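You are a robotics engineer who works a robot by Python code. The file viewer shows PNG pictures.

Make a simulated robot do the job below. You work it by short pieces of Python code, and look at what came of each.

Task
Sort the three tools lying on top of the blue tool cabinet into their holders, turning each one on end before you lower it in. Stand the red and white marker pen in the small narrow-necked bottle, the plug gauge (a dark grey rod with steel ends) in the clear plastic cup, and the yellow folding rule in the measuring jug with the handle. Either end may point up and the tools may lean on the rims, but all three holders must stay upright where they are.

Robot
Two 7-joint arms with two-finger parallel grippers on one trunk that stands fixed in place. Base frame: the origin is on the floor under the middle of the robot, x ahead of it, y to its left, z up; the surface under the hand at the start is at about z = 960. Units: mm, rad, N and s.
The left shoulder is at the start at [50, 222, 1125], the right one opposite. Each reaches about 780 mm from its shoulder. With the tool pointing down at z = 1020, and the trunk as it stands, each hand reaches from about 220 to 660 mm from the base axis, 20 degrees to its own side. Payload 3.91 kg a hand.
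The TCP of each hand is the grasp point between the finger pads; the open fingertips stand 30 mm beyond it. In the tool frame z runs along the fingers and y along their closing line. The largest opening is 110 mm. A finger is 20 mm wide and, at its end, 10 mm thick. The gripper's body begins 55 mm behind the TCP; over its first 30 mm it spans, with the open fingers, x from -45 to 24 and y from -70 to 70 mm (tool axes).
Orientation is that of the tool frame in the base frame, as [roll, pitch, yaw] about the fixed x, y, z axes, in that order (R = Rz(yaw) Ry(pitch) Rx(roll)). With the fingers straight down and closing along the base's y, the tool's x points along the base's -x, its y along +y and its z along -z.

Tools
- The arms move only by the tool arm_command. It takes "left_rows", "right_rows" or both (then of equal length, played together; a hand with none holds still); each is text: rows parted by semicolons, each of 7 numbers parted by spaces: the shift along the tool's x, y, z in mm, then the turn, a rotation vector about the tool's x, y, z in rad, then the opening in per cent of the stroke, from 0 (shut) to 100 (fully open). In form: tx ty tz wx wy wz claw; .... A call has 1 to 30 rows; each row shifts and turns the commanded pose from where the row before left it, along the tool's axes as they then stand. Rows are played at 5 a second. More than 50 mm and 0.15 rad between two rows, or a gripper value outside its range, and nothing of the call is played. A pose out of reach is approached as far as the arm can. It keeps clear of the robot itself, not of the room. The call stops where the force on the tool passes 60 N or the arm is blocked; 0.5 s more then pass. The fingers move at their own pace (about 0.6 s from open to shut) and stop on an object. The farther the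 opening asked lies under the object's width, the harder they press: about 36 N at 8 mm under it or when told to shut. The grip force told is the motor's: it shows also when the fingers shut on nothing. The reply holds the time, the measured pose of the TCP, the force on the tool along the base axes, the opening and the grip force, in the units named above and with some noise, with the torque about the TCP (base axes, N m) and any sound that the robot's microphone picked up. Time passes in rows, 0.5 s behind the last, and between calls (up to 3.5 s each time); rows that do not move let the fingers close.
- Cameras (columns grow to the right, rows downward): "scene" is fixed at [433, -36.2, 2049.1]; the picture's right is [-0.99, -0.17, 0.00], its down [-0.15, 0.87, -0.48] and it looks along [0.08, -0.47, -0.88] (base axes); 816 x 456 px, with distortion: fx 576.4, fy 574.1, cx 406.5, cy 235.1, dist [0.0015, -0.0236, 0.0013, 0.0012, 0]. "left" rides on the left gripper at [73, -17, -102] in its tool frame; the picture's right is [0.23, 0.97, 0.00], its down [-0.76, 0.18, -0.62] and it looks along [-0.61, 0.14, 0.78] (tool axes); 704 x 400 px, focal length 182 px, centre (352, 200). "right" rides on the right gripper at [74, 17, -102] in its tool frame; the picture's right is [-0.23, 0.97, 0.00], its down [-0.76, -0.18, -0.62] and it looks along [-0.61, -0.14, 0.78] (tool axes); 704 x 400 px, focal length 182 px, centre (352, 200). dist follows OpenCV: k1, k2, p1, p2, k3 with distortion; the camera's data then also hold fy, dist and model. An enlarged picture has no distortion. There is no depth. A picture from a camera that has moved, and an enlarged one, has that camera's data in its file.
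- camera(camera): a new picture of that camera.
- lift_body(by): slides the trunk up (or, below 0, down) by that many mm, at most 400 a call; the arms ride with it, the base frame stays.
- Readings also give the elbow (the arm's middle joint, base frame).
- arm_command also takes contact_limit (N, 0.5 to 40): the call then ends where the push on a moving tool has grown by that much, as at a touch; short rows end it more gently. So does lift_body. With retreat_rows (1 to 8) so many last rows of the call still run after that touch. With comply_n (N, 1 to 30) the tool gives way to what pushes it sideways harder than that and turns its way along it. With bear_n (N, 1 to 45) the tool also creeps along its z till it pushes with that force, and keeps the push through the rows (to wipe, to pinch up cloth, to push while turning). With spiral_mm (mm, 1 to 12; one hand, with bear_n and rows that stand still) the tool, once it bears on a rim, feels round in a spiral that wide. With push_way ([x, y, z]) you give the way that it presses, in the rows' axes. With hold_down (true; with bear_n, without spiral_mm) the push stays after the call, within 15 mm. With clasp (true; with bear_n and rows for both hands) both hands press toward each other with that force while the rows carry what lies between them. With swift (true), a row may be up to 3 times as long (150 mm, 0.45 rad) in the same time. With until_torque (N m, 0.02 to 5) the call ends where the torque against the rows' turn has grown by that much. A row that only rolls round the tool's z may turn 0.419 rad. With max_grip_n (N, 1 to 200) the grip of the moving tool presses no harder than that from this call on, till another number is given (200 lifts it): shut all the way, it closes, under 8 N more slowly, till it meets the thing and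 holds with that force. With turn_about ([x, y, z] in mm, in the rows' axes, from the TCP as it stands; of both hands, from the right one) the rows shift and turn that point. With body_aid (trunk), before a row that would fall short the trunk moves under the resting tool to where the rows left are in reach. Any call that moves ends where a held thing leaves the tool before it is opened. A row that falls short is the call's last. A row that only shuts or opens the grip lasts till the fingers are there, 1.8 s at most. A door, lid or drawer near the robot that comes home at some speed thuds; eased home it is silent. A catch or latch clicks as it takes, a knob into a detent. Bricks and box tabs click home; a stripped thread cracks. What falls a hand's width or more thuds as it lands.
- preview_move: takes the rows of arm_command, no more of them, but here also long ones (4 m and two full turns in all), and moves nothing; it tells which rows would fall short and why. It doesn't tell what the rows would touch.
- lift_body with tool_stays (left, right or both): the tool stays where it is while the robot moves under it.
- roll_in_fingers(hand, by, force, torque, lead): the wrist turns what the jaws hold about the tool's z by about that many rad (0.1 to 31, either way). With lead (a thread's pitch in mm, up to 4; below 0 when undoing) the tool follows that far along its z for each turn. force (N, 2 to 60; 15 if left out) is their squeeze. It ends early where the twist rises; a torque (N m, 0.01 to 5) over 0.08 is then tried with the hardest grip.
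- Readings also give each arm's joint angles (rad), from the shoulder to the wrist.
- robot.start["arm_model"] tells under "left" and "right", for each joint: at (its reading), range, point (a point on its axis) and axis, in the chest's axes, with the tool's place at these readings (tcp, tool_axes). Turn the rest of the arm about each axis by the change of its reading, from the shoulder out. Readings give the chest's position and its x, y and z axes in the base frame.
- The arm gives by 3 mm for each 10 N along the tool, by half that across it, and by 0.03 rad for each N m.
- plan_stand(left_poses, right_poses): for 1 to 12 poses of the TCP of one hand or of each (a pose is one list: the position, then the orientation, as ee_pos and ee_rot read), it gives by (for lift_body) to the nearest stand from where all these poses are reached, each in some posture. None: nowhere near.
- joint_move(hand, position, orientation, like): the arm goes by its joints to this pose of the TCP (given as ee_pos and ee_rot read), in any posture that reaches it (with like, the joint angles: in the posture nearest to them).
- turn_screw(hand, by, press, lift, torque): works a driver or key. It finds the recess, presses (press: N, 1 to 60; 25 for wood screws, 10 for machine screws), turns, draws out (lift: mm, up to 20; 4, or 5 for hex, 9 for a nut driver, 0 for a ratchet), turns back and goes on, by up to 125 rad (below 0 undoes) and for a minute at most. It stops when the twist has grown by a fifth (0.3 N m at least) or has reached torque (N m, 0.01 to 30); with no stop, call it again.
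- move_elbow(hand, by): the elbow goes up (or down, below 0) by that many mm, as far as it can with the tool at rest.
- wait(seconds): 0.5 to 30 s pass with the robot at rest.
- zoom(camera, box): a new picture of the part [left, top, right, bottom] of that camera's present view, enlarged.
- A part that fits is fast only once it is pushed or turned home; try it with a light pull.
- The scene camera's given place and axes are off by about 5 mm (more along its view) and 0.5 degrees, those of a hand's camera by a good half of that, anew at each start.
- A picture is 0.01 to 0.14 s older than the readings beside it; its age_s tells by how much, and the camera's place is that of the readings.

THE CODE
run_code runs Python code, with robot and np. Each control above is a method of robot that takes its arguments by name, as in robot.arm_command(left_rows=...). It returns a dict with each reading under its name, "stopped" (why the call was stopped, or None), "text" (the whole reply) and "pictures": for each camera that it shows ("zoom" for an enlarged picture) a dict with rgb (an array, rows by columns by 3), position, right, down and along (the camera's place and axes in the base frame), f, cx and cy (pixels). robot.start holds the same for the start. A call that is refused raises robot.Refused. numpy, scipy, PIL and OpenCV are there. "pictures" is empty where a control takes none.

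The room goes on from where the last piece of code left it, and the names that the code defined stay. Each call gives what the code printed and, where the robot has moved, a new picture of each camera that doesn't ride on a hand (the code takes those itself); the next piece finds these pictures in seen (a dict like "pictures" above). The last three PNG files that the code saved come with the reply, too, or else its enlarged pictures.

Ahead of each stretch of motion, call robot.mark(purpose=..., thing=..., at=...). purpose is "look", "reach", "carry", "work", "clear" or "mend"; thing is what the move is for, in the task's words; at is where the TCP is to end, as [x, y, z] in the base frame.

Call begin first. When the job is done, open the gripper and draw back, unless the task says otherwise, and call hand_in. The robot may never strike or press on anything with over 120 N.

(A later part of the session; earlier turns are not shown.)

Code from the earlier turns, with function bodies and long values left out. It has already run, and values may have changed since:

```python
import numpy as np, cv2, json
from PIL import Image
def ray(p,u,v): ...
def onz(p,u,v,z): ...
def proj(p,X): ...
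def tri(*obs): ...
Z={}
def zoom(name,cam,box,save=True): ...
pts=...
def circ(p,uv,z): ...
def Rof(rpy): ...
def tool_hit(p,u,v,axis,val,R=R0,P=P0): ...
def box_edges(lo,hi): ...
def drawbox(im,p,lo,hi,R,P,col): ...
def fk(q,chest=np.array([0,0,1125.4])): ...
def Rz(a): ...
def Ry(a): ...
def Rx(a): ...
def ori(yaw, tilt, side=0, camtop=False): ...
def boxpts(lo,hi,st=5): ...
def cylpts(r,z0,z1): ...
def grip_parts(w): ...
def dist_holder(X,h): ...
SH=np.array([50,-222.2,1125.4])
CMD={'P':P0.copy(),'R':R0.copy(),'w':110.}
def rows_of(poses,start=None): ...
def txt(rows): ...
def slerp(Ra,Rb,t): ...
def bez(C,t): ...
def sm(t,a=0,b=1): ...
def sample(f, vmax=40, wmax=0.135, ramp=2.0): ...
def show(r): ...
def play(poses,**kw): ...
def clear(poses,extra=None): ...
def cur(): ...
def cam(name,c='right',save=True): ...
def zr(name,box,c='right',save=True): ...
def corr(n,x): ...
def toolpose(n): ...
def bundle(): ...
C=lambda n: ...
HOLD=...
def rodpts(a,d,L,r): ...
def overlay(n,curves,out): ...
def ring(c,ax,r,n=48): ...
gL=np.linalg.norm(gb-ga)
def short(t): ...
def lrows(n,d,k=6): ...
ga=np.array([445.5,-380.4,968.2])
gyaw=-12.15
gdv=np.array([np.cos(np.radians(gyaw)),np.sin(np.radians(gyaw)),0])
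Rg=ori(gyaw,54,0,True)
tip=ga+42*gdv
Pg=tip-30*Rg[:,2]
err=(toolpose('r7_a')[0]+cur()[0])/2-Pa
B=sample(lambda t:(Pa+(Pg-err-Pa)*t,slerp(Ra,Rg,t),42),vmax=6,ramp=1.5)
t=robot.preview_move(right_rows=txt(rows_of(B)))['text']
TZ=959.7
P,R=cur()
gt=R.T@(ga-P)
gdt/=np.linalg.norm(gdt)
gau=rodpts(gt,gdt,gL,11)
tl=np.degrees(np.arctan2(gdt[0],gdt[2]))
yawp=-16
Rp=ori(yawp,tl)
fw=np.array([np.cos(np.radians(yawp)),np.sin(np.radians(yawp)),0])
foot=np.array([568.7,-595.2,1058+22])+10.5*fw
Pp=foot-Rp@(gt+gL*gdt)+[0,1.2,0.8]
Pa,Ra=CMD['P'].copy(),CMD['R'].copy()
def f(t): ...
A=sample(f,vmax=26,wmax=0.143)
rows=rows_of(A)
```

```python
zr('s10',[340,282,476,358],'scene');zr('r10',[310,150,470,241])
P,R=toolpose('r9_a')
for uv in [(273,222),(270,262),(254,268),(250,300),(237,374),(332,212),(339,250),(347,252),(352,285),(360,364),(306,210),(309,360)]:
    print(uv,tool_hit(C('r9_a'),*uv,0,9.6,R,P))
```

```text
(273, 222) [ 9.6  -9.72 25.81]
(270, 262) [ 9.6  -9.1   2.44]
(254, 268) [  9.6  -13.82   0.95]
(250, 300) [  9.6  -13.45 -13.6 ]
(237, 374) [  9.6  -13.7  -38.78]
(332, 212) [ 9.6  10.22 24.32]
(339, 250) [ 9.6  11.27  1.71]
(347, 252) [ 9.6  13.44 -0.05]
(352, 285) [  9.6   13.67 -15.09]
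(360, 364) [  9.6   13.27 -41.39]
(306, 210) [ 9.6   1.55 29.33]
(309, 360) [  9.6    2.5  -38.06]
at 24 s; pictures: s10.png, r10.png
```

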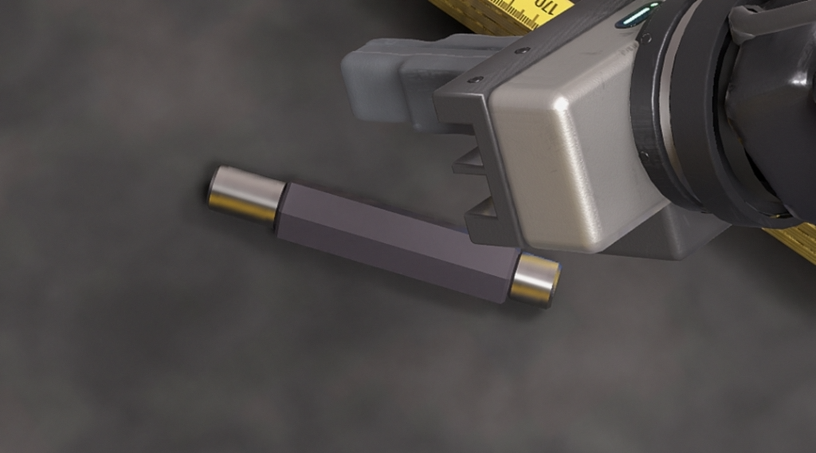

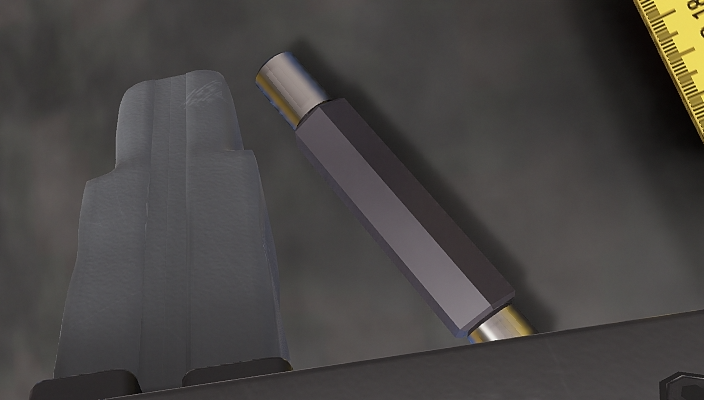

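```python
pts['200'].append(('r7_b',302,114));pts['200'].append(('r9_a',568,129))
pts['gl2']=[('s10',213,186),('r10',272,66)]
XC,PT=bundle()
ga=onz(C('s10'),555,284,969.3);gb=onz(C('s10'),213,186,969.3);print(ga,gb,np.linalg.norm(gb-ga), onz(C('r10'),272,66,969.3),onz(C('r10'),487,315,969.3))
gdv=(gb-ga)/np.linalg.norm(gb-ga);gyaw=np.degrees(np.arctan2(gdv[1],gdv[0]));print(gyaw)
zr_=993
rc=[onz(C('s_rule'),u,v,zr_) for u,v in [(184,40),(161,72),(664,363),(640,395)]];print(rc)
ra=(rc[2]+rc[3])/2;rb=(rc[0]+rc[1])/2;rL=np.linalg.norm(rb-ra);rdv=(rb-ra)/rL;ryaw=np.degrees(np.arctan2(rdv[1],rdv[0]));print(ra,rb,rL,ryaw)
def drule(X):
    Y=(X-np.array([*((ra+rb)/2)[:2],976.3]))@Rz(ryaw);q=np.abs(Y)-[rL/2,9,16.7]
    return (np.linalg.norm(np.maximum(q,0),axis=1)+np.minimum(q.max(1),0)).min()
def grip_parts(w):
    h=w/2
    return {'fing':np.vstack([boxpts((-10,h,2),(10,h+10,30),3),boxpts((-10,-h-10,2),(10,-h,30),3),boxpts((-10,h,-55),(10,h+14,2),2),boxpts((-10,-h-14,-55),(10,-h,2),2)]),
     'body':boxpts((-24,-56,-110),(24,56,-55)),'box':boxpts((-47,-22,-115),(-20,22,-62)),
     'cam':boxpts((58,-6,-138),(104,42,-88)),'wrist':cylpts(40,-225,-110)}
def incup(X):
    c=HOLD['cup'][0];m=X[:,2]<1058.5
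    if not m.any(): return 99
    return (27+7.1*(X[m,2]-961.5)/96-np.linalg.norm(X[m,:2]-c,axis=1)).min()
for al in (50,55,60):
    Rg=ori(gyaw,al,0,True);a=np.radians(al);cc=-10*np.cos(a)+9.3*(1/np.tan(a)-np.tan(a))/2
    tip=ga+(57-cc)*gdv;tip[2]=TZ+10*np.sin(a)+0.3;Pg=tip-30*Rg[:,2]
    print(al,cc,clear([(Pg,Rg,40)]),{k:round(drule(Pg+v@Rg.T)) for k,v in grip_parts(40).items()})
    gt=Rg.T@(ga-Pg);gdt=Rg.T@gdv
    for gap in (0,5,10):
        best=[]
        for lean in (0,4,8,12,15):
            Rp=ori(yawp,90-al-lean)
            b=max((min(incup(np.array([568.7,-595.2,961.5+gap])+off*fw+(v-(gt+gL*gdt))@Rp.T) for v in (grip_parts(21)['fing'],rodpts(gt,gdt,gL,9))),off) for off in range(-14,19))
            best.append((lean,round(float(b[0]),1),b[1]))
        print('   gap',gap,best)
```

```text
scene [ 3.08 -0.3   0.61  0.04  0.34 -0.01] right [ 5.1   1.91 -0.04 -0.02  0.06 -0.05] left [ 1.88 -1.33 -0.58  0.09  0.29 -0.01] tip [ 9.62 29.42  0.5 ] rms 0.44081128560500943 max 1.9134449864550618
rivet [ 309.6  -423.16  992.99] [0.83 0.83 2.03]
100 [ 397.22 -470.59  993.39] [0.81 0.72 1.72]
200 [ 484.04 -514.98  993.25] [0.79 0.66 1.36]
gs [ 445.88 -380.46  969.09] [0.87 0.54 1.72]
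gl [ 561.32 -404.92  969.06] [0.85 0.57 1.13]
pb [ 625.16 -486.66  967.52] [0.93 0.48 1.03]
cuprim [ 568.98 -595.22 1056.56] [1.05 1.05 1.46]
cupbot [ 568.65 -595.23  960.79] [0.86 0.94 1.38]
botbase [ 740.11 -312.96  960.22] [1.2  0.91 1.18]
text [ 667.15 -468.93  976.09] [0.99 0.48 0.93]
corner2 [ 903.34 -365.24  958.16] [1.15 0.55 0.83]
corner1 [ 438.72 -845.39  964.31] [1.36 3.51 3.82]
jugbot [ 416.47 -694.62  952.62] [1.14 2.17 3.52]
pb4 [ 739.34 -313.77 1224.69] [1.89 0.76 3.15]
hexA [ 535.51 -405.62  976.48] [1.06 0.7  2.06]
hexB [ 537.64 -395.11  977.01] [1.09 0.74 2.1 ]
hexC [ 458.16 -389.23  979.99] [0.94 0.74 3.14]
hexD [ 460.44 -377.92  980.4 ] [0.97 0.69 2.84]
gl2 [ 559.35 -428.57  968.89] [0.98 0.65 1.94]
[ 441.37 -413.6   969.3 ] [ 559.04 -428.18  969.3 ] 118.57386948780885 [ 559.44 -428.82  969.3 ] [ 455.45 -415.16  969.3 ]
-7.063250824268569
[array([ 503.79, -531.31,  993.  ]), array([ 510.74, -515.39,  993.  ]), array([ 296.58, -425.68,  993.  ]), array([ 304.7 , -411.17,  993.  ])]
[ 300.64 -418.42  993.  ] [ 507.27 -523.35  993.  ] 231.74246087510113 -26.92248963987589
50 -8.067717017454118 {('fing', 'table'): 0.3, ('body', 'table'): 44.2, ('box', 'table'): 31.1} {'fing': 31, 'body': 11, 'box': 24, 'cam': 98, 'wrist': 42}
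   gap 0 [(0, -3.7, 18), (4, -1.4, 12), (8, -0.1, 6), (12, 1.1, 0), (15, 2.1, -4)]
   gap 5 [(0, -1.6, 17), (4, -0.2, 11), (8, 1.2, 5), (12, 2.3, -1), (15, 3.2, -5)]
   gap 10 [(0, -0.3, 15), (4, 1.4, 9), (8, 2.3, 4), (12, 3.4, -2), (15, 3.7, -6)]
55 -9.120687542186143 {('fing', 'table'): 0.3, ('body', 'table'): 37.6, ('box', 'table'): 22.8} {'fing': 28, 'body': 4, 'box': 19, 'cam': 93, 'wrist': 32}
   gap 0 [(0, -1.2, 16), (4, 0.2, 10), (8, 1.5, 4), (12, 2.5, -2), (15, 3.5, -6)]
   gap 5 [(0, -0.1, 14), (4, 1.3, 9), (8, 2.5, 3), (12, 3.3, -2), (15, 4.0, -6)]
   gap 10 [(0, 1.6, 13), (4, 2.4, 8), (8, 3.5, 2), (12, 4.4, -3), (15, 4.9, -7)]
60 -10.369357503463519 {('fing', 'table'): 0.3, ('body', 'table'): 30.7, ('box', 'table'): 14.3, ('wrist', 'table'): 44.3} {'fing': 25, 'body': 0, 'box': 13, 'cam': 87, 'wrist': 22}
   gap 0 [(0, 0.1, 14), (4, 1.6, 8), (8, 2.8, 2), (12, 3.8, -3), (15, 4.5, -7)]
   gap 5 [(0, 1.3, 12), (4, 2.7, 7), (8, 3.5, 1), (12, 4.6, -4), (15, 5.1, -8)]
   gap 10 [(0, 2.6, 11), (4, 3.8, 6), (8, 4.5, 1), (12, 5.2, -4), (15, 5.8, -8)]
at 24 s; pictures: none, as the robot has not moved
```

```python
al=55;Rg=ori(gyaw-0.1,al,0,True);tip=ga+67*gdv+[0,-0.2,0];tip[2]=TZ+8.2+0.5;Pg=tip-30*Rg[:,2]
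Pa,Ra=CMD['P'].copy(),CMD['R'].copy()
Pe=Pg-np.array([0.4,-0.8,0])
def f(t): return bez([Pa,Pe+[2,-2,55],Pe],t),slerp(Ra,Rg,sm(t,0,.65)),42*sm(t,0,.3)
A=sample(f,vmax=20,wmax=0.14,ramp=2.5)
t=robot.preview_move(right_rows=txt(rows_of(A)))['text'];print(len(A),t,clear(A),min(drule(p+v@r.T) for p,r,w in A for v in grip_parts(w).values()))
if t.startswith('every'):
    robot.mark(purpose='mend',thing='plug gauge',at=[float(x) for x in Pg])
    r=play(A);print(Pg)
    zr('r11_a',[260,80,480,246]);zr('s11',[350,280,486,370],'scene')
```

```text
10 every row is in reach {('fing', 'table'): 0.5, ('box', 'table'): 23.0, ('body', 'table'): 37.8} 4.662030787595133
stop None | pos [ 483.1 -417.8  985.6] err [ 0.02  0.37 -0.01] roterr deg [ 0.12 -0.25  0.1 ]
 F [0.3, 0.4, 0.6] T [0.0, -0.03, 0.01] w 42.0 0.1 q [2.211, -0.155, 2.32, 2.082, 2.384, 1.035, -2.196] elb [296.3, -189.3, 1292.0] chest [0.2, 0.9, 1125.1]
  ["right joints allow a turn about the tool's z of: [5.411, -1.222]"]
[ 483.48 -418.97  985.61]
at 26 s; pictures: scene, r11_a.png, s11.png
```

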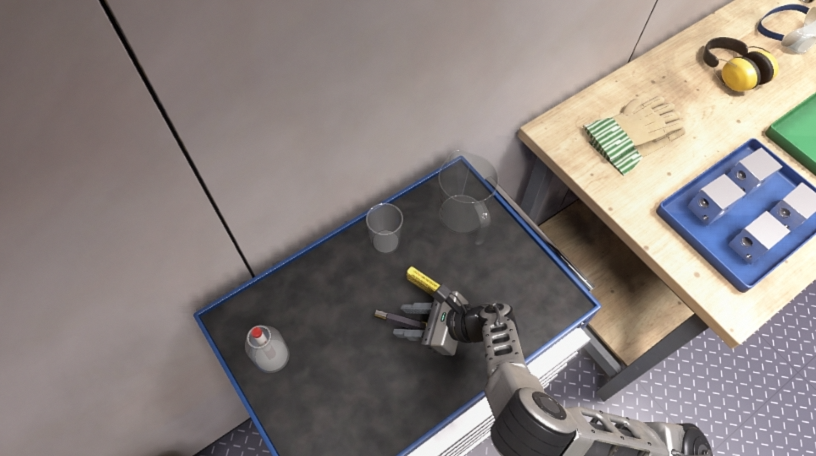

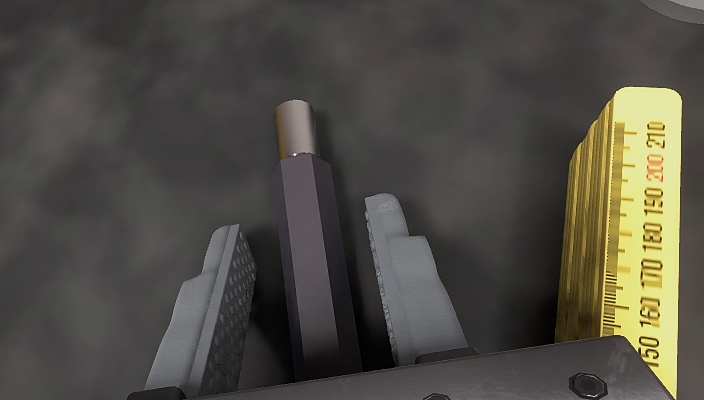

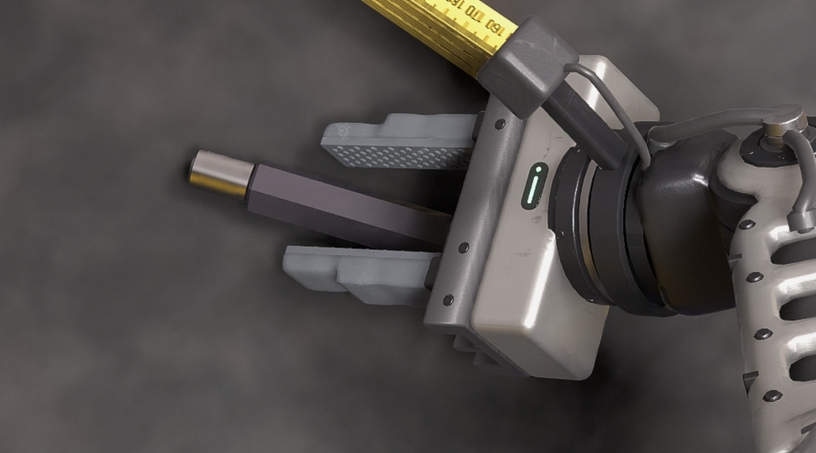

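```python
Pa,Ra=CMD['P']+[0,-0.7,-0.4],CMD['R'].copy()
r=play([(Pa,Ra,30),(Pa,Ra,0)],max_grip_n=200)
Pgr,Rgr=cur()
zr('r12_a',[260,80,480,246])
robot.mark(purpose='carry',thing='plug gauge',at=[float(x) for x in Pa+[0,0,15]])
r=play([(Pa+[0,0,h],Ra,0) for h in (2,7,13,15,15,15,15)]);print(r.get('right_mean force'))
zr('r13_a',[260,80,480,246]);zr('s13',[350,280,486,370],'scene')
```

```text
stop None | pos [ 482.4 -418.3  986.2] err [-0.68  0.57  0.99] roterr deg [ 0.15 -0.31  0.15]
 F [0.5, -0.4, 3.1] T [0.01, 0.05, -0.02] w 21.0 36.7 q [2.208, -0.154, 2.318, 2.079, 2.382, 1.037, -2.194] elb [296.7, -193.5, 1289.9] chest [0.1, 1.2, 1125.1]
  ["right joints allow a turn about the tool's z of: [5.411, -1.222]"]
stop None | pos [ 482.1 -419.1 1000.2] err [-0.98 -0.23 -0.01] roterr deg [0.12 0.04 0.06]
 F [-0.3, -0.7, -2.2] T [-0.01, 0.0, -0.02] w 21.0 36.4 q [2.244, -0.171, 2.297, 2.084, 2.334, 1.021, -2.154] elb [288.4, -184.7, 1300.0] chest [0.3, 0.9, 1125.1]
  ["right joints allow a turn about the tool's z of: [5.411, -1.222]"]
[0.02, -0.06, -1.63]
at 28 s; pictures: scene, r12_a.png, r13_a.png, s13.png
```

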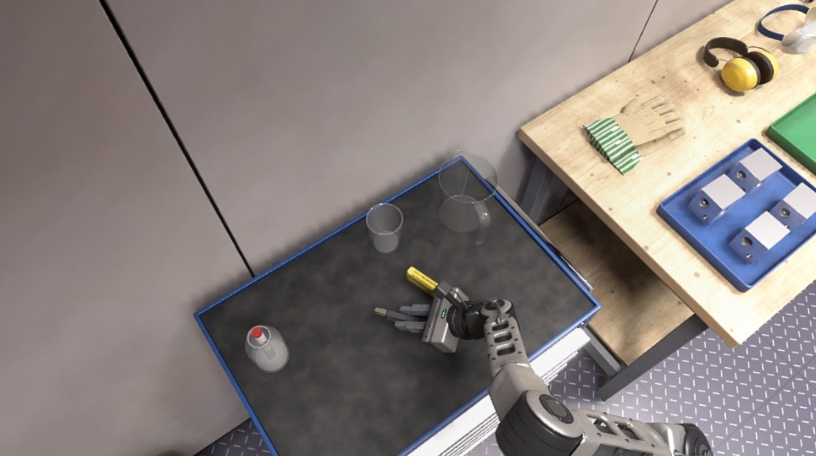

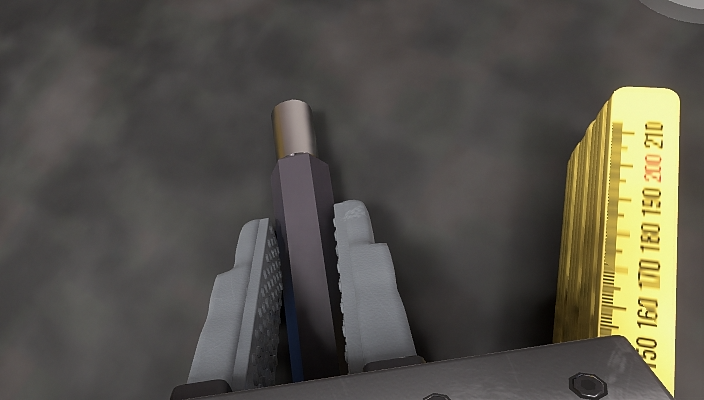

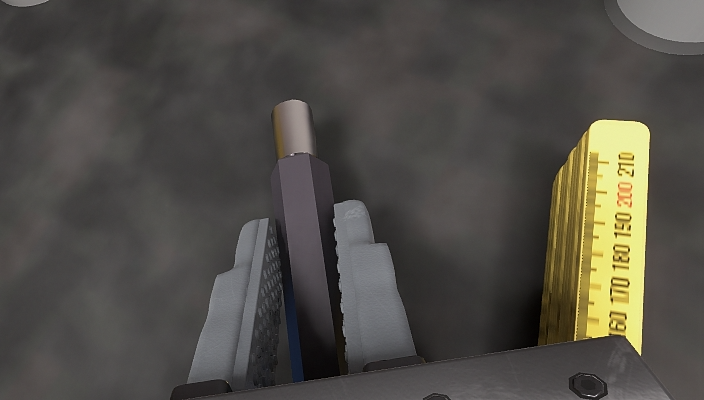

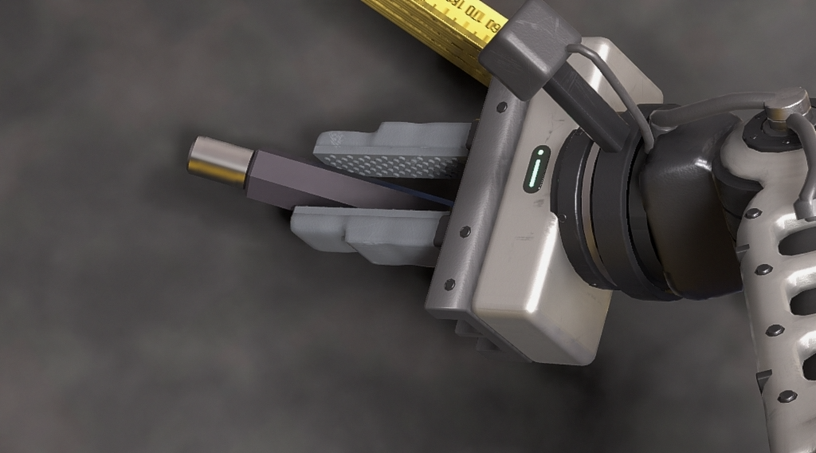

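```python
zr('r14_a',[300,115,410,235],save=False)
r=robot.wait(seconds=3);show(r);print(r.get('right_mean force'))
zr('r15_a',[300,115,410,235],save=False)
a,b=Z['r14_a']['rgb'],Z['r15_a']['rgb'];print(a.shape)
c,d=Z['r12_a']['rgb'],Z['r13_a']['rgb']
df=lambda a,b:np.clip(128+3*(a.astype(int)-b),0,255).astype(np.uint8)
Image.fromarray(np.vstack([np.hstack([x[:,200:500] for x in (a,b,df(a,b))]),np.hstack([x[:,160:460] for x in (c,d,df(c,d))])])).save('cmp.png')
```

```text
stop None | pos [ 482.1 -419.2 1000.1] err [-0.98 -0.33 -0.11] roterr deg [0.12 0.04 0.06]
 F [-0.5, -0.1, -0.7] T [-0.02, 0.01, -0.02] w 21.0 36.0 q [2.244, -0.171, 2.297, 2.084, 2.334, 1.021, -2.154] elb [288.4, -184.7, 1300.0] chest [0.3, 0.9, 1125.1]
  []
[0.14, 0.08, -1.52]
(400, 704, 3)
at 31 s; pictures: scene, cmp.png
```

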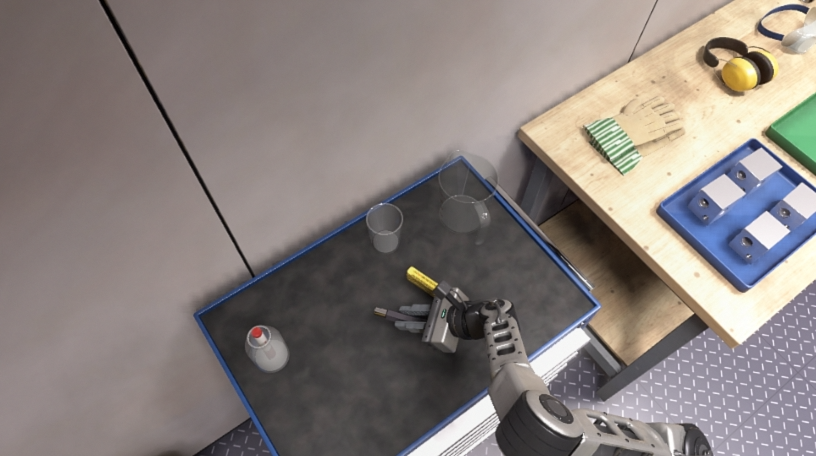

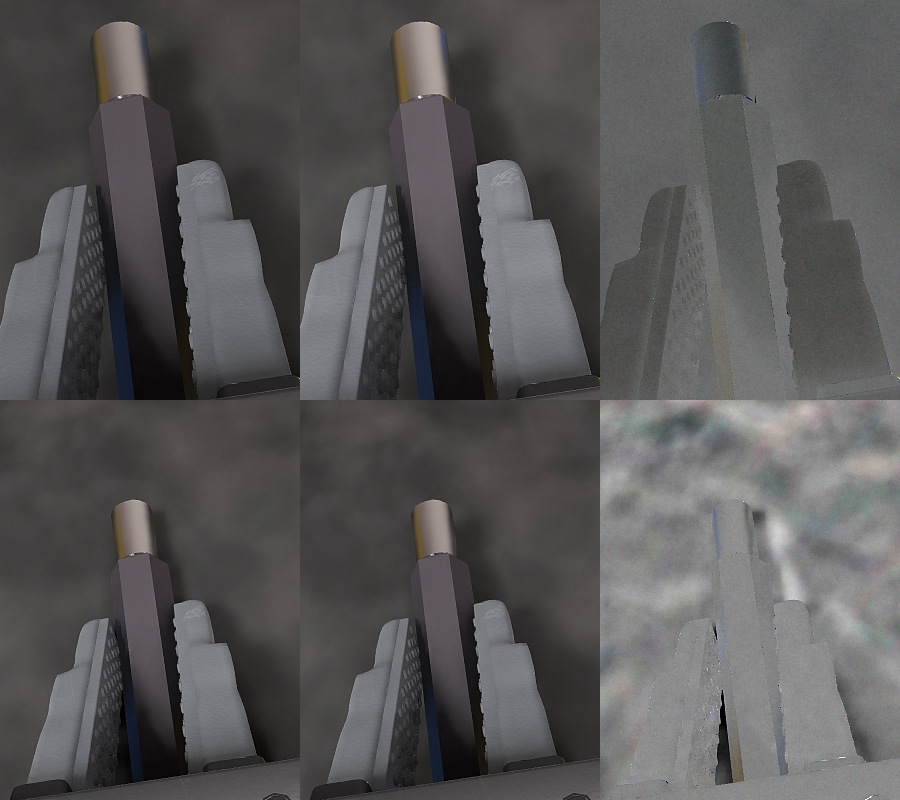

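```python
gt=Rgr.T@(ga-Pgr);gdt=Rgr.T@gdv;print(gt,gdt);gt[1]=0;gdt[1]=0;gdt/=np.linalg.norm(gdt);gL=118.6
gau=rodpts(gt,gdt,gL,11);gf=gt+gL*gdt
tl=np.degrees(np.arctan2(gdt[0],gdt[2]));yawp=-22
Rp=ori(yawp,tl);print(tl,Rp@gdt,gf)
fw=np.array([np.cos(np.radians(yawp)),np.sin(np.radians(yawp)),0])
CUP=np.array([568.7,-595.2,0])
Pp=CUP+[0,0,1058+24]+3*fw-Rp@gf
Pa,Ra=CMD['P'].copy(),CMD['R'].copy()
def f(t):
    u=sm(t,.06,.86)
    return bez([Pa,Pa+[6,-6,95],Pp+[-35,105,20],Pp],t),ori(gyaw+(yawp-gyaw)*u,55+(tl-55)*u,0,True)@Rz(180*u),0
A=sample(f,vmax=22,wmax=0.146)
rows=rows_of(A);print(len(A),np.linalg.norm(rows[:,:3],axis=1),np.linalg.norm(rows[:,3:6],axis=1))
print(clear(A[1:],gau),[round(min(drule(p+v@r.T) for v in [gau,*grip_parts(21).values()])) for p,r,w in A])
Rf=ori(yawp,tl-12);Pf=CUP+[0,0,963]-2*fw-Rf@gf;print(Pf,np.linalg.norm(Pf-190*Rf[:,2]-SH))
print(robot.preview_move(right_rows=txt(rows_of(A[1:]+[(Pf,Rf,0)])))['text'])
```

```text
[-37.41   0.4  -24.33] [0.57 0.   0.82]
34.70931289121858 [ 0.  0. -1.] [30.13  0.   73.17]
29 [ 5.41 16.22 20.53 13.29 10.19  8.74  7.87  7.29  6.88  6.58  6.37  6.21
  6.11  6.06  6.04  6.07  6.15  6.29  6.49  6.78  7.19  7.8   8.75 10.45
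 14.62 21.5  21.62 16.22  5.41] [0.   0.   0.11 0.14 0.14 0.14 0.14 0.14 0.14 0.14 0.14 0.14 0.14 0.14
 0.14 0.14 0.14 0.14 0.14 0.14 0.14 0.14 0.14 0.14 0.14 0.08 0.   0.
 0.  ]
{('fing', 'table'): 36.5, ('held', 'table'): 33.6, ('held', 'cup'): 24.0} [24, 36, 53, 64, 67, 71, 75, 78, 76, 74, 73, 72, 71, 71, 70, 71, 72, 73, 74, 76, 78, 81, 84, 89, 95, 104, 113, 120, 122]
[ 566.42 -594.28 1042.13] 572.9639151573435
every row is in reach
at 31 s; pictures: scene
```

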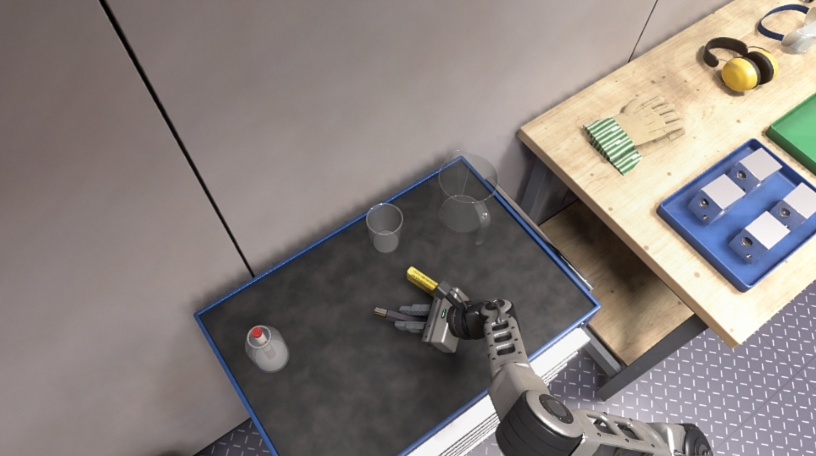

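```python
robot.mark(purpose='carry',thing='plug gauge',at=[float(x) for x in Pp])
r=play(A)
cam('r16');zr('r16_a',[240,50,480,246]);zr('s16',[310,150,500,280],'scene')
```

```text
stop None | pos [ 554.7 -590.7 1158.1] err [-1.11 -0.71 -1.2 ] roterr deg [-0.23 -0.11 -0.04]
 F [0.5, -0.3, -1.8] T [0.01, 0.02, 0.02] w 21.0 35.8 q [2.155, 0.25, 1.883, 0.824, 1.227, 1.162, 2.45] elb [290.2, -313.3, 1278.6] chest [0.3, 0.9, 1125.8]
  ["right joints allow a turn about the tool's z of: [0.524, -5.585]"]
at 38 s; pictures: scene, r16.png, r16_a.png, s16.png
```

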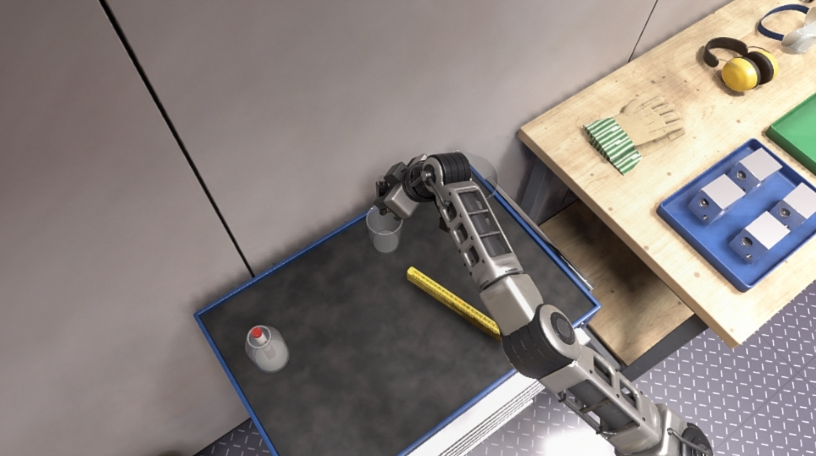

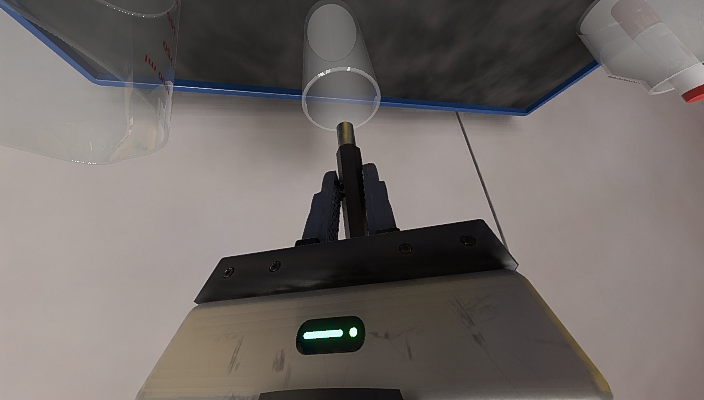

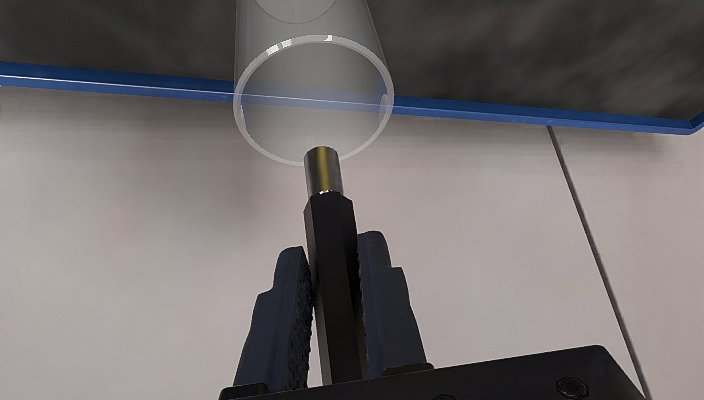

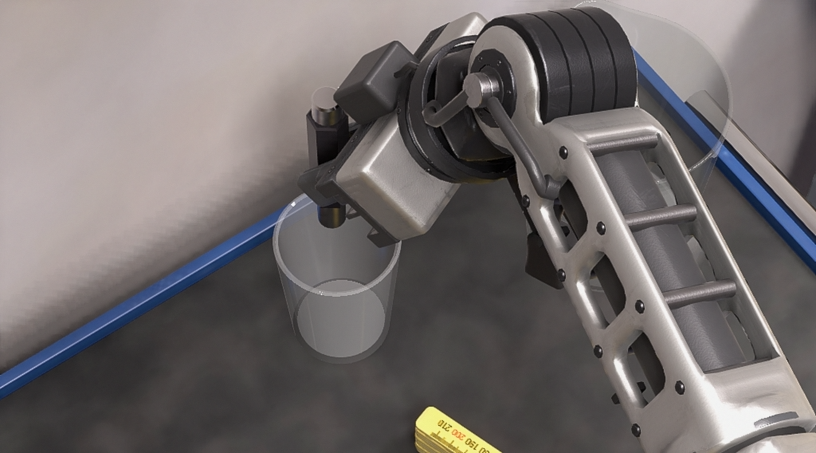

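```python
zr('r16_b',[270,0,420,150],save=False);zr('s16_b',[320,165,456,256],'scene',False)
P,R=toolpose('r16_b');print(P,cur()[0],P+R@gt,P+R@gf)
cv=[(ring(P+R@gt,R@gdt,7.5),(0,255,0)),(ring(P+R@gf,R@gdt,7.5),(0,255,255))]+[(ring(CUP+[0,0,z],[0,0,1],r_),(255,0,0)) for z,r_ in ((1057.5,34.1),(1057.5,36.9),(961.5,27))]
overlay('r16_b',cv,'o1.png');overlay('s16_b',cv,'o2.png')
for z in (1055,1057,1059,1061):
    print(z,circ(C('s_cup'),[(277,172),(497,172),(387,77),(387,268)],z),circ(C('r16_a'),[(233,102),(395,98),(315,34),(290,164),(360,152)],z))
zr('r16_j',[0,0,250,175])
```

```text
[ 555.5 -589.8 1157.7] [ 554.7 -590.7 1158.1] [ 571.09 -595.98 1199.05] [ 571.31 -596.45 1080.46]
1055 (array([ 569.47, -596.57,   36.98]), np.float64(0.04499973800362511)) (array([ 573.4 , -596.63,   38.19]), np.float64(0.2480950500751007))
1057 (array([ 569.2 , -595.44,   36.91]), np.float64(0.0449092601839709)) (array([ 571.63, -595.64,   37.65]), np.float64(0.24459352997430983))
1059 (array([ 568.93, -594.32,   36.83]), np.float64(0.04481878231465686)) (array([ 569.87, -594.65,   37.11]), np.float64(0.24109200981020962))
1061 (array([ 568.67, -593.19,   36.76]), np.float64(0.04472830451322096)) (array([ 568.1 , -593.66,   36.57]), np.float64(0.23759048971268015))
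at 38 s; pictures: o1.png, o2.png, r16_j.png
```

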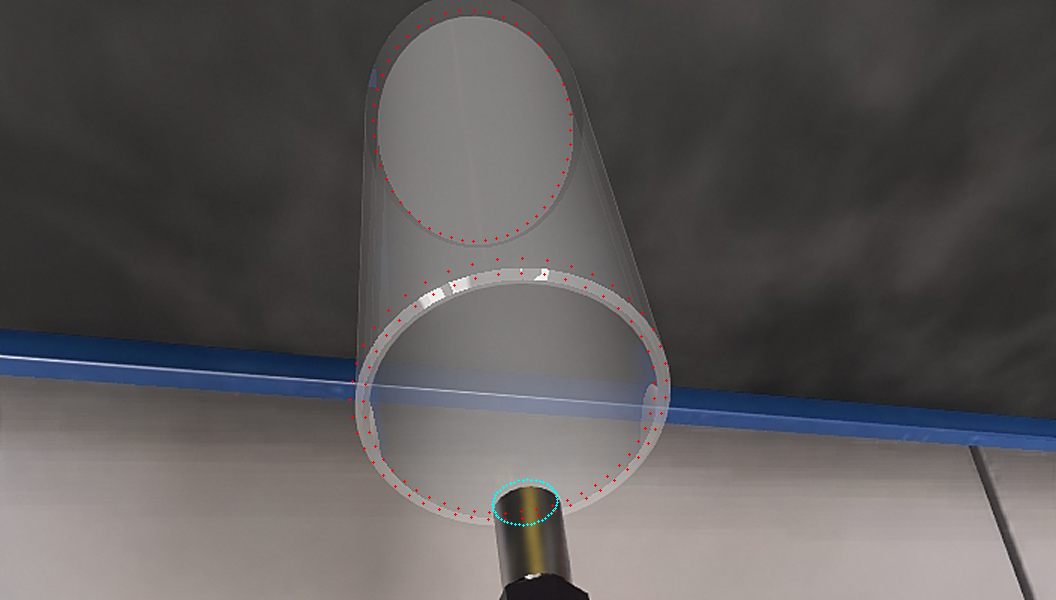

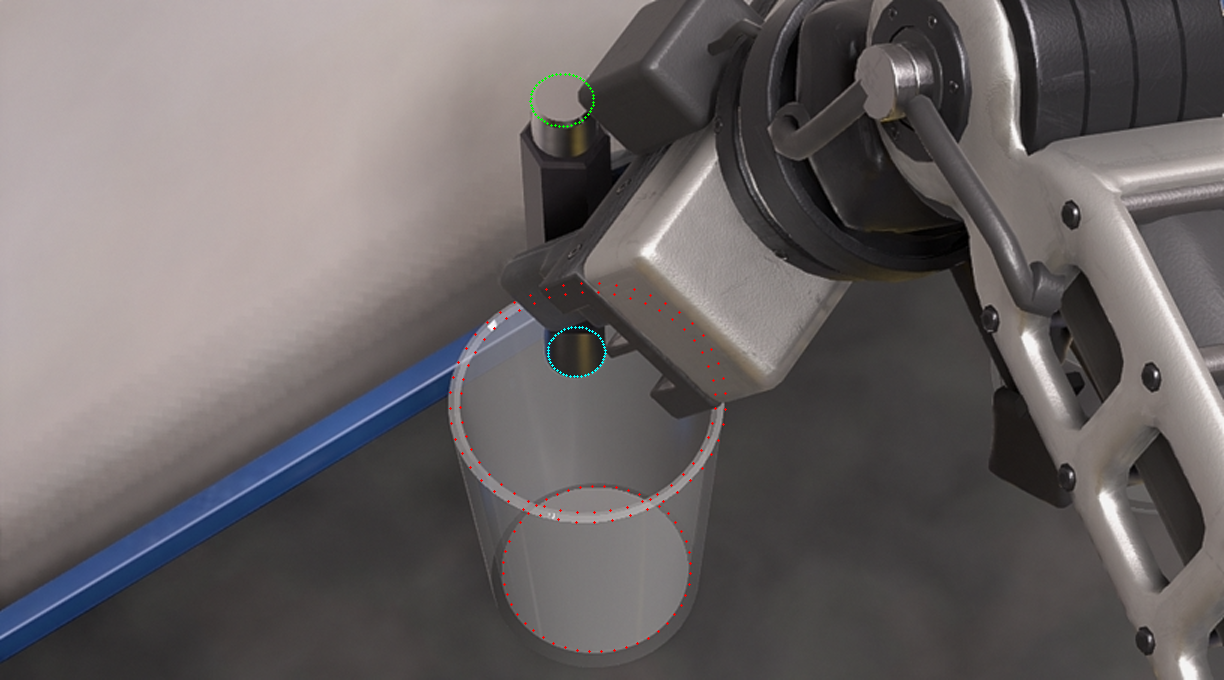

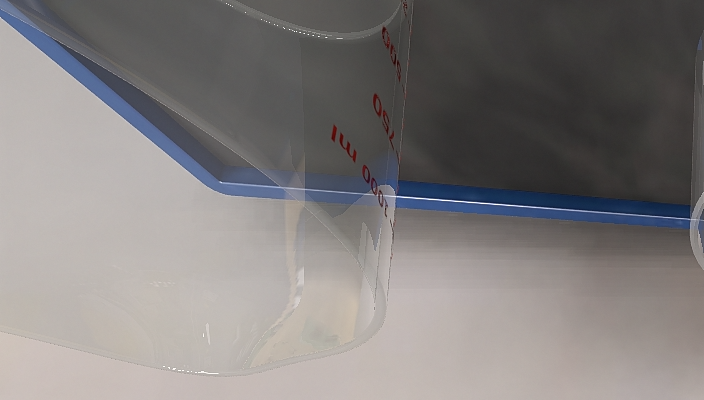

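```python
CUP=np.array([569.1,-594.6,0]);HOLD['cup']=(CUP[:2],29,37,1059.3)
def incup(X):
    m=X[:,2]<1059.8
    if not m.any(): return 99
    return (27+7.0*(X[m,2]-963)/96-np.linalg.norm(X[m,:2]-CUP[:2],axis=1)).min()
Pa,Ra=CMD['P'].copy(),CMD['R'].copy();F0=Pa+Ra@gf
err=np.array([-0.6,-0.5,-1.3]);lean=12.5
F1=CUP+[0,0,975]-2.0*fw-err
def f(t):
    R=ori(yawp,tl-lean*sm(t,.25,.95));return F0+(F1-F0)*t-R@gf,R,0
A=sample(f,vmax=13,ramp=3)
print([[round(float(incup(p+err+v@r.T)),1) for v in (grip_parts(21)['fing'],rodpts(gt,gdt,gL,9.5))] for p,r,w in A],{k:v for k,v in clear(A).items() if k[0]!='fing'})
t=robot.preview_move(right_rows=txt(rows_of(A)))['text'];print(t)
if t.startswith('every'):
    robot.mark(purpose='carry',thing='plug gauge',at=[float(x) for x in A[-1][0]-[0,0,11]])
    r=play(A)
    zr('r17_a',[240,80,480,246]);zr('s17',[320,180,456,271],'scene')
    P,R=cur();print(P+R@gf,incup(P+grip_parts(21)['fing']@R.T))
```

```text
[[99.0, 99.0], [99.0, 99.0], [99.0, 99.0], [99.0, 22.4], [99.0, 22.0], [99.0, 21.5], [99.0, 19.6], [8.6, 16.0], [5.3, 12.0], [4.4, 9.5], [4.1, 8.0], [4.1, 8.0]] {('body', 'cup'): 38.7}
every row is in reach
stop None | pos [ 569.5 -593.3 1056.2] err [1.44 0.14 0.77] roterr deg [-0.09  0.01 -0.01]
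 F [0.5, -0.2, -1.3] T [0.0, 0.04, -0.02] w 21.0 36.2 q [1.901, 0.405, 1.913, 0.506, 1.199, 1.276, 2.632] elb [306.0, -358.7, 1205.1] chest [0.3, 0.9, 1125.8]
  ["right joints allow a turn about the tool's z of: [0.349, -5.76]"]
[ 569.27 -593.33  977.07] 2.112030087136638
at 40 s; pictures: scene, r17_a.png, s17.png
```

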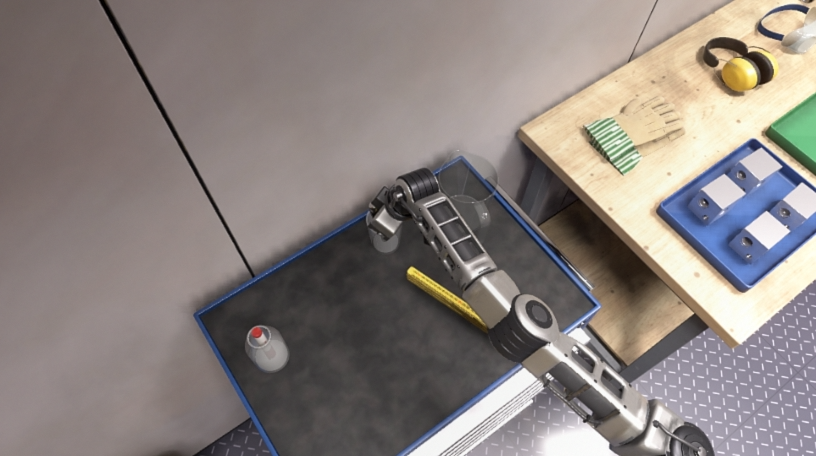

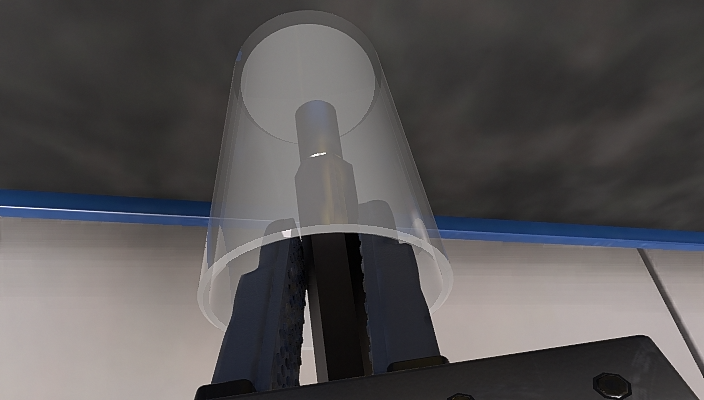

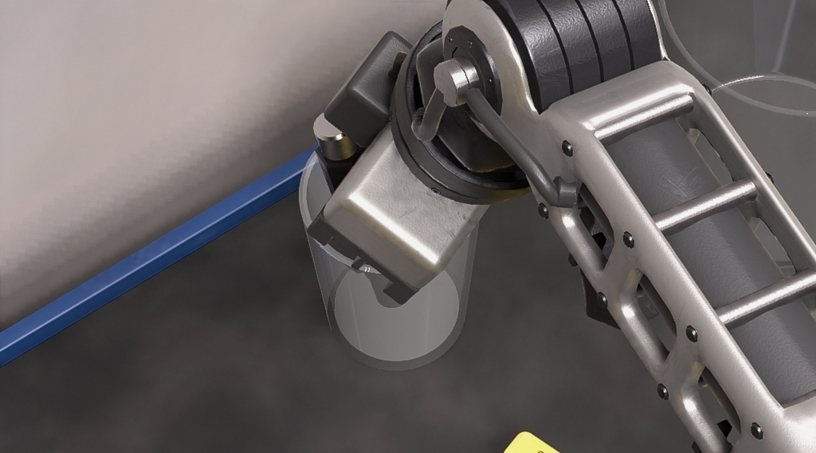

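```python
print(toolpose('r17_a')[0],circ(C('r17_a'),[(197,302),(454,285),(330,224),(240,250),(410,238)],1059.5))
Pa,Ra=CMD['P'].copy(),CMD['R'].copy()
d=np.array([-1.4,-0.3,-12])
r=play([(Pa+d*t,Ra,0) for t in (.25,.55,.8,.93,1,1,1)],contact_limit=2.5);print(r.get('right_mean force'))
zr('r18_a',[240,80,480,246]);zr('s18',[320,180,456,271],'scene')
P,R=cur();print(P+R@gf,incup(P+grip_parts(21)['fing']@R.T),incup(P+grip_parts(25)['fing']@R.T))
```

```text
[ 569.34 -591.5  1054.54] (array([ 569.25, -593.49,   36.57]), np.float64(0.8346944653004442))
stop stopped in row 7 (right hand): the force on the tool changed by as much as was asked; the commanded pose now lies on the row's line, as far along as the tool got | pos [ 566.1 -593.  1042.3] err [-0.56  0.74 -1.13] roterr deg [-0.21 -0.   -0.06]
 F [0.2, -0.8, -0.8] T [-0.01, 0.03, -0.03] w 21.0 36.9 q [1.892, 0.387, 1.923, 0.559, 1.211, 1.246, 2.599] elb [304.2, -349.5, 1203.3] chest [0.2, 1.0, 1125.8]
  ["right joints allow a turn about the tool's z of: [0.349, -5.76]", "stopped in row 7 (right hand): the force on the tool changed by as much as was asked; the commanded pose now lies on the row's line, as far along as the tool got"]
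[-0.24, -0.26, 0.71]
[ 565.89 -593.2   963.17] 1.4904506058628684 -0.06875125843243524
at 42 s; pictures: scene, r18_a.png, s18.png
```

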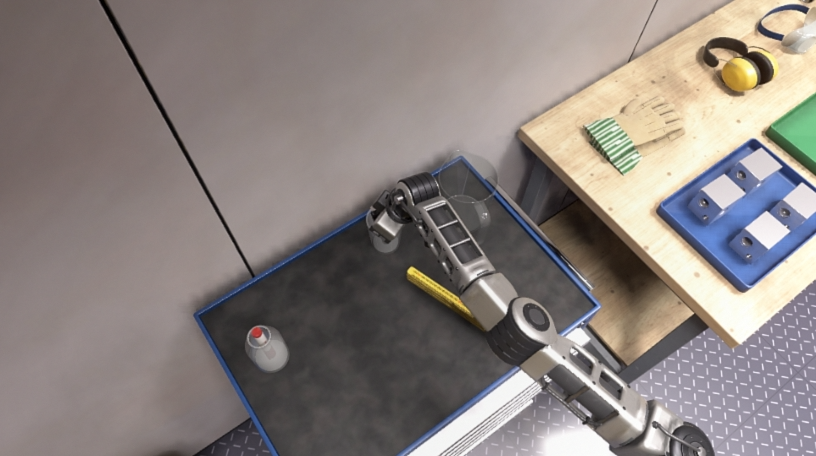

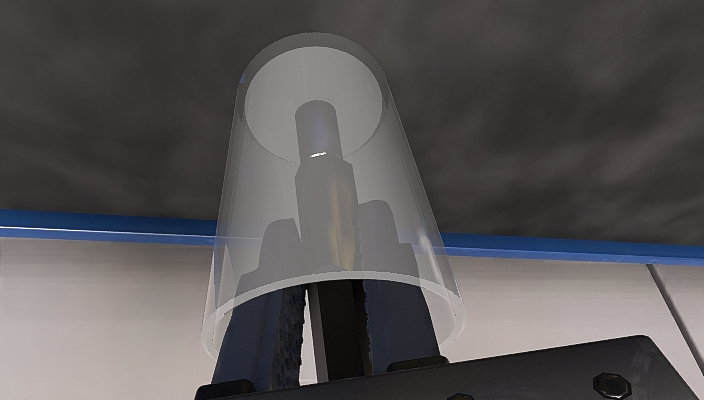

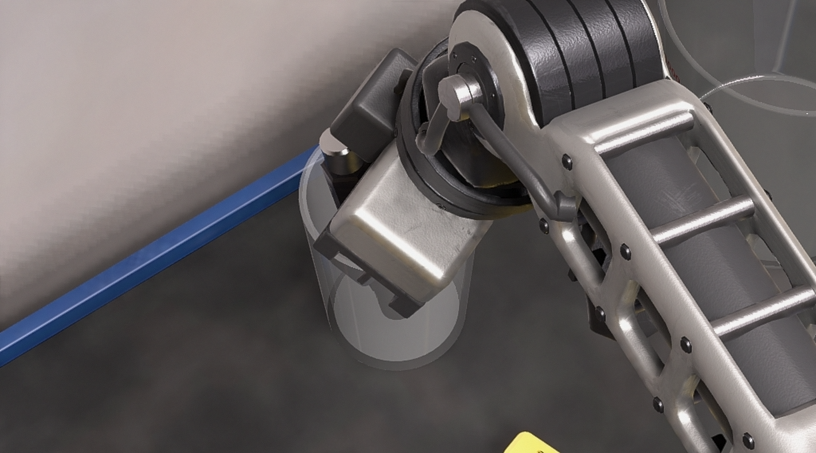

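```python
print(toolpose('r18_a')[0])
Pc=Pa+d; CMD.update(P=Pc.copy(),R=Ra.copy())
robot.mark(purpose='clear',thing='plug gauge',at=[float(x) for x in Pc+[-25,10,75]])
r=play([(Pc,Ra,24.8)])
zr('r19_a',[240,80,480,246]);zr('s19',[320,180,456,271],'scene')
```

```text
[ 567.61 -593.21 1041.98]
stop None | pos [ 566.1 -592.9 1042.3] err [-0.56  0.84 -1.13] roterr deg [-0.11 -0.04 -0.01]
 F [1.3, 0.2, -0.1] T [-0.03, -0.02, 0.02] w 25.2 0.0 q [1.89, 0.387, 1.923, 0.559, 1.211, 1.246, 2.599] elb [304.2, -349.5, 1203.3] chest [0.2, 1.0, 1125.8]
  ["right joints allow a turn about the tool's z of: [0.349, -5.76]"]
at 43 s; pictures: scene, r19_a.png, s19.png
```

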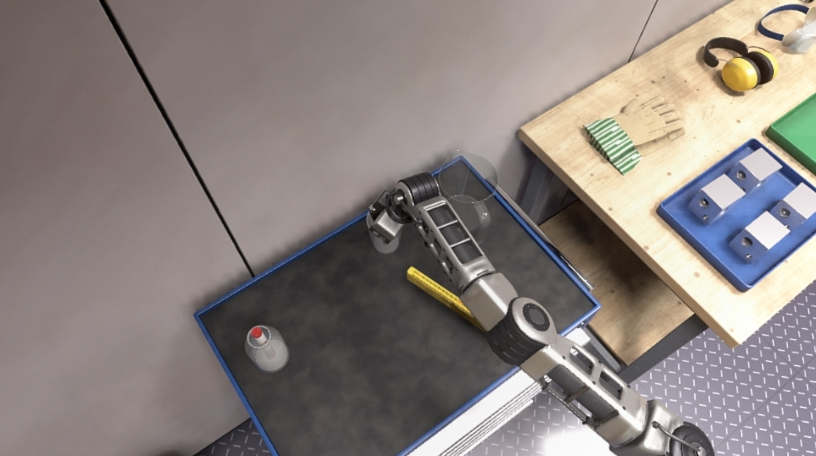

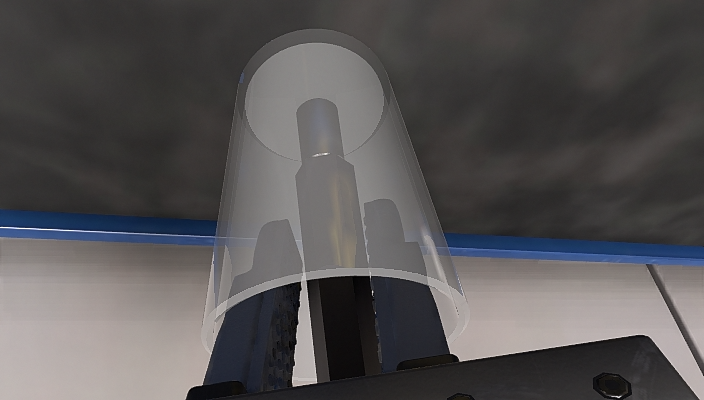

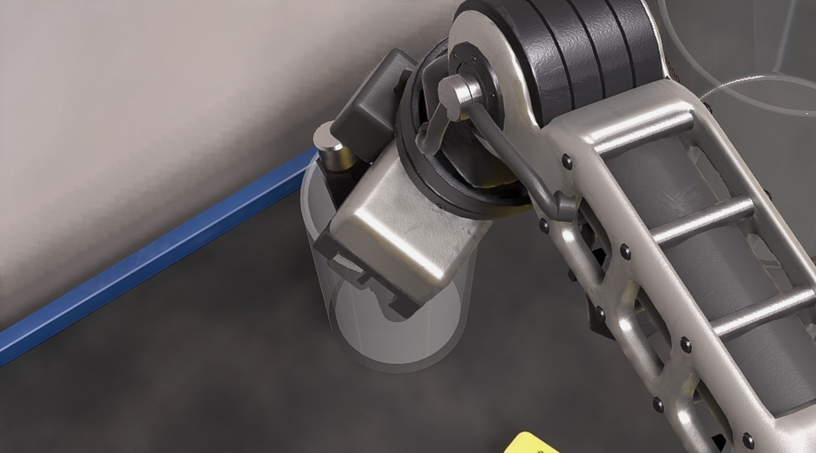

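```python
print('jug floor',circ(C('s_jug'),[(260,295),(352,213),(352,375),(292,354),(410,357),(400,226)],963),circ(C('r7_c'),[(547,178),(600,82),(700,59),(600,275),(700,343)],963),circ(C('r_a'),[(197,92),(255,56),(324,125),(270,169)],963))
for z in (1098,1102,1106,1110):
    print(z,'jug',circ(C('s_jug'),[(252,135),(510,140),(385,249),(290,212),(470,222),(470,62)],z), circ(C('r_a'),[(67,195),(145,141),(200,154),(240,180),(100,150),(78,230)],z))
Pa,Ra=CMD['P'].copy(),CMD['R'].copy()
ra[2]=rb[2]=976.3
Rg=ori(ryaw,-25);cg=ra+122*rdv
tip=cg+Rg[:,2]*(976.3-(TZ+4.2+2.5))/np.cos(np.radians(25));Pg=tip-30*Rg[:,2];Ppre=Pg+[0,0,48]
up=np.array([0,0,1.])-np.tan(np.radians(11))*fw
P1=Pa+58*up
def f(t):
    if t<.25: return Pa+(P1-Pa)*t/.25,Ra,24.8
    u=(t-.25)/.75
    return bez([P1,P1+42*up,Ppre+[15,-15,105],Ppre],u),slerp(Ra,Rg,sm(u,.15,.95)),24.8+(42-24.8)*sm(u,.1,.5)
A=sample(f,vmax=22,ramp=3)
print(len(A),[round(float(incup(p+grip_parts(25)['fing']@r.T)),1) for p,r,w in A[:6]],clear(A[5:]))
print([round(np.linalg.norm(p-190*r[:,2]-SH)) for p,r,w in A])
rt=Rg.T@(ra-Pg);rdt=Rg.T@rdv;print(rt,rdt)
JUG=np.array([417,-691,0.])
for yj in (-5,-12,-20):
    Rj=ori(yj,65);Pj=JUG+[0,0,1126]-Rj@rt;Rk=ori(yj,48);Pk=JUG+[-5,0,968]-Rk@rt
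    print(yj,Rj@rdt,robot.preview_move(right_rows=txt(rows_of(A+[(Pg,Rg,42),(Pg+[0,0,50],Rg,0),(Pj,Rj,0),(Pk,Rk,0)])))['text'])
```

```text
jug floor (array([ 417.5 , -690.35,   48.06]), np.float64(0.8531669802813227)) (array([ 419.55, -687.24,   43.2 ]), np.float64(1.3032197414161715)) (array([ 414.52, -689.24,   46.63]), np.float64(0.511454551840572))
1098 jug (array([ 416.44, -695.27,   60.84]), np.float64(0.8031951580347254)) (array([ 417.64, -695.87,   58.84]), np.float64(0.6920816115200026))
1102 jug (array([ 416.53, -692.5 ,   60.58]), np.float64(0.7998193708877039)) (array([ 415.32, -692.44,   58.05]), np.float64(0.6828852281734257))
1106 jug (array([ 416.61, -689.74,   60.33]), np.float64(0.7964435831626204)) (array([ 413.  , -689.01,   57.27]), np.float64(0.673688844876402))
1110 jug (array([ 416.69, -686.97,   60.07]), np.float64(0.79306779630123)) (array([ 410.68, -685.58,   56.49]), np.float64(0.664492461796705))
17 [1.2, 2.6, 7.7, 99.0, 99.0, 99.0] {('fing', 'cup'): 32.3}
[575, 574, 575, 576, 573, 563, 561, 563, 565, 566, 565, 562, 556, 548, 539, 535, 534]
[110.57   0.    70.64] [-0.91 -0.   -0.42]
-5 [ 0. -0.  1.] every row is in reach
-12 [ 0. -0.  1.] every row is in reach
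-20 [0. 0. 1.] every row is in reach
at 43 s; pictures: scene
```

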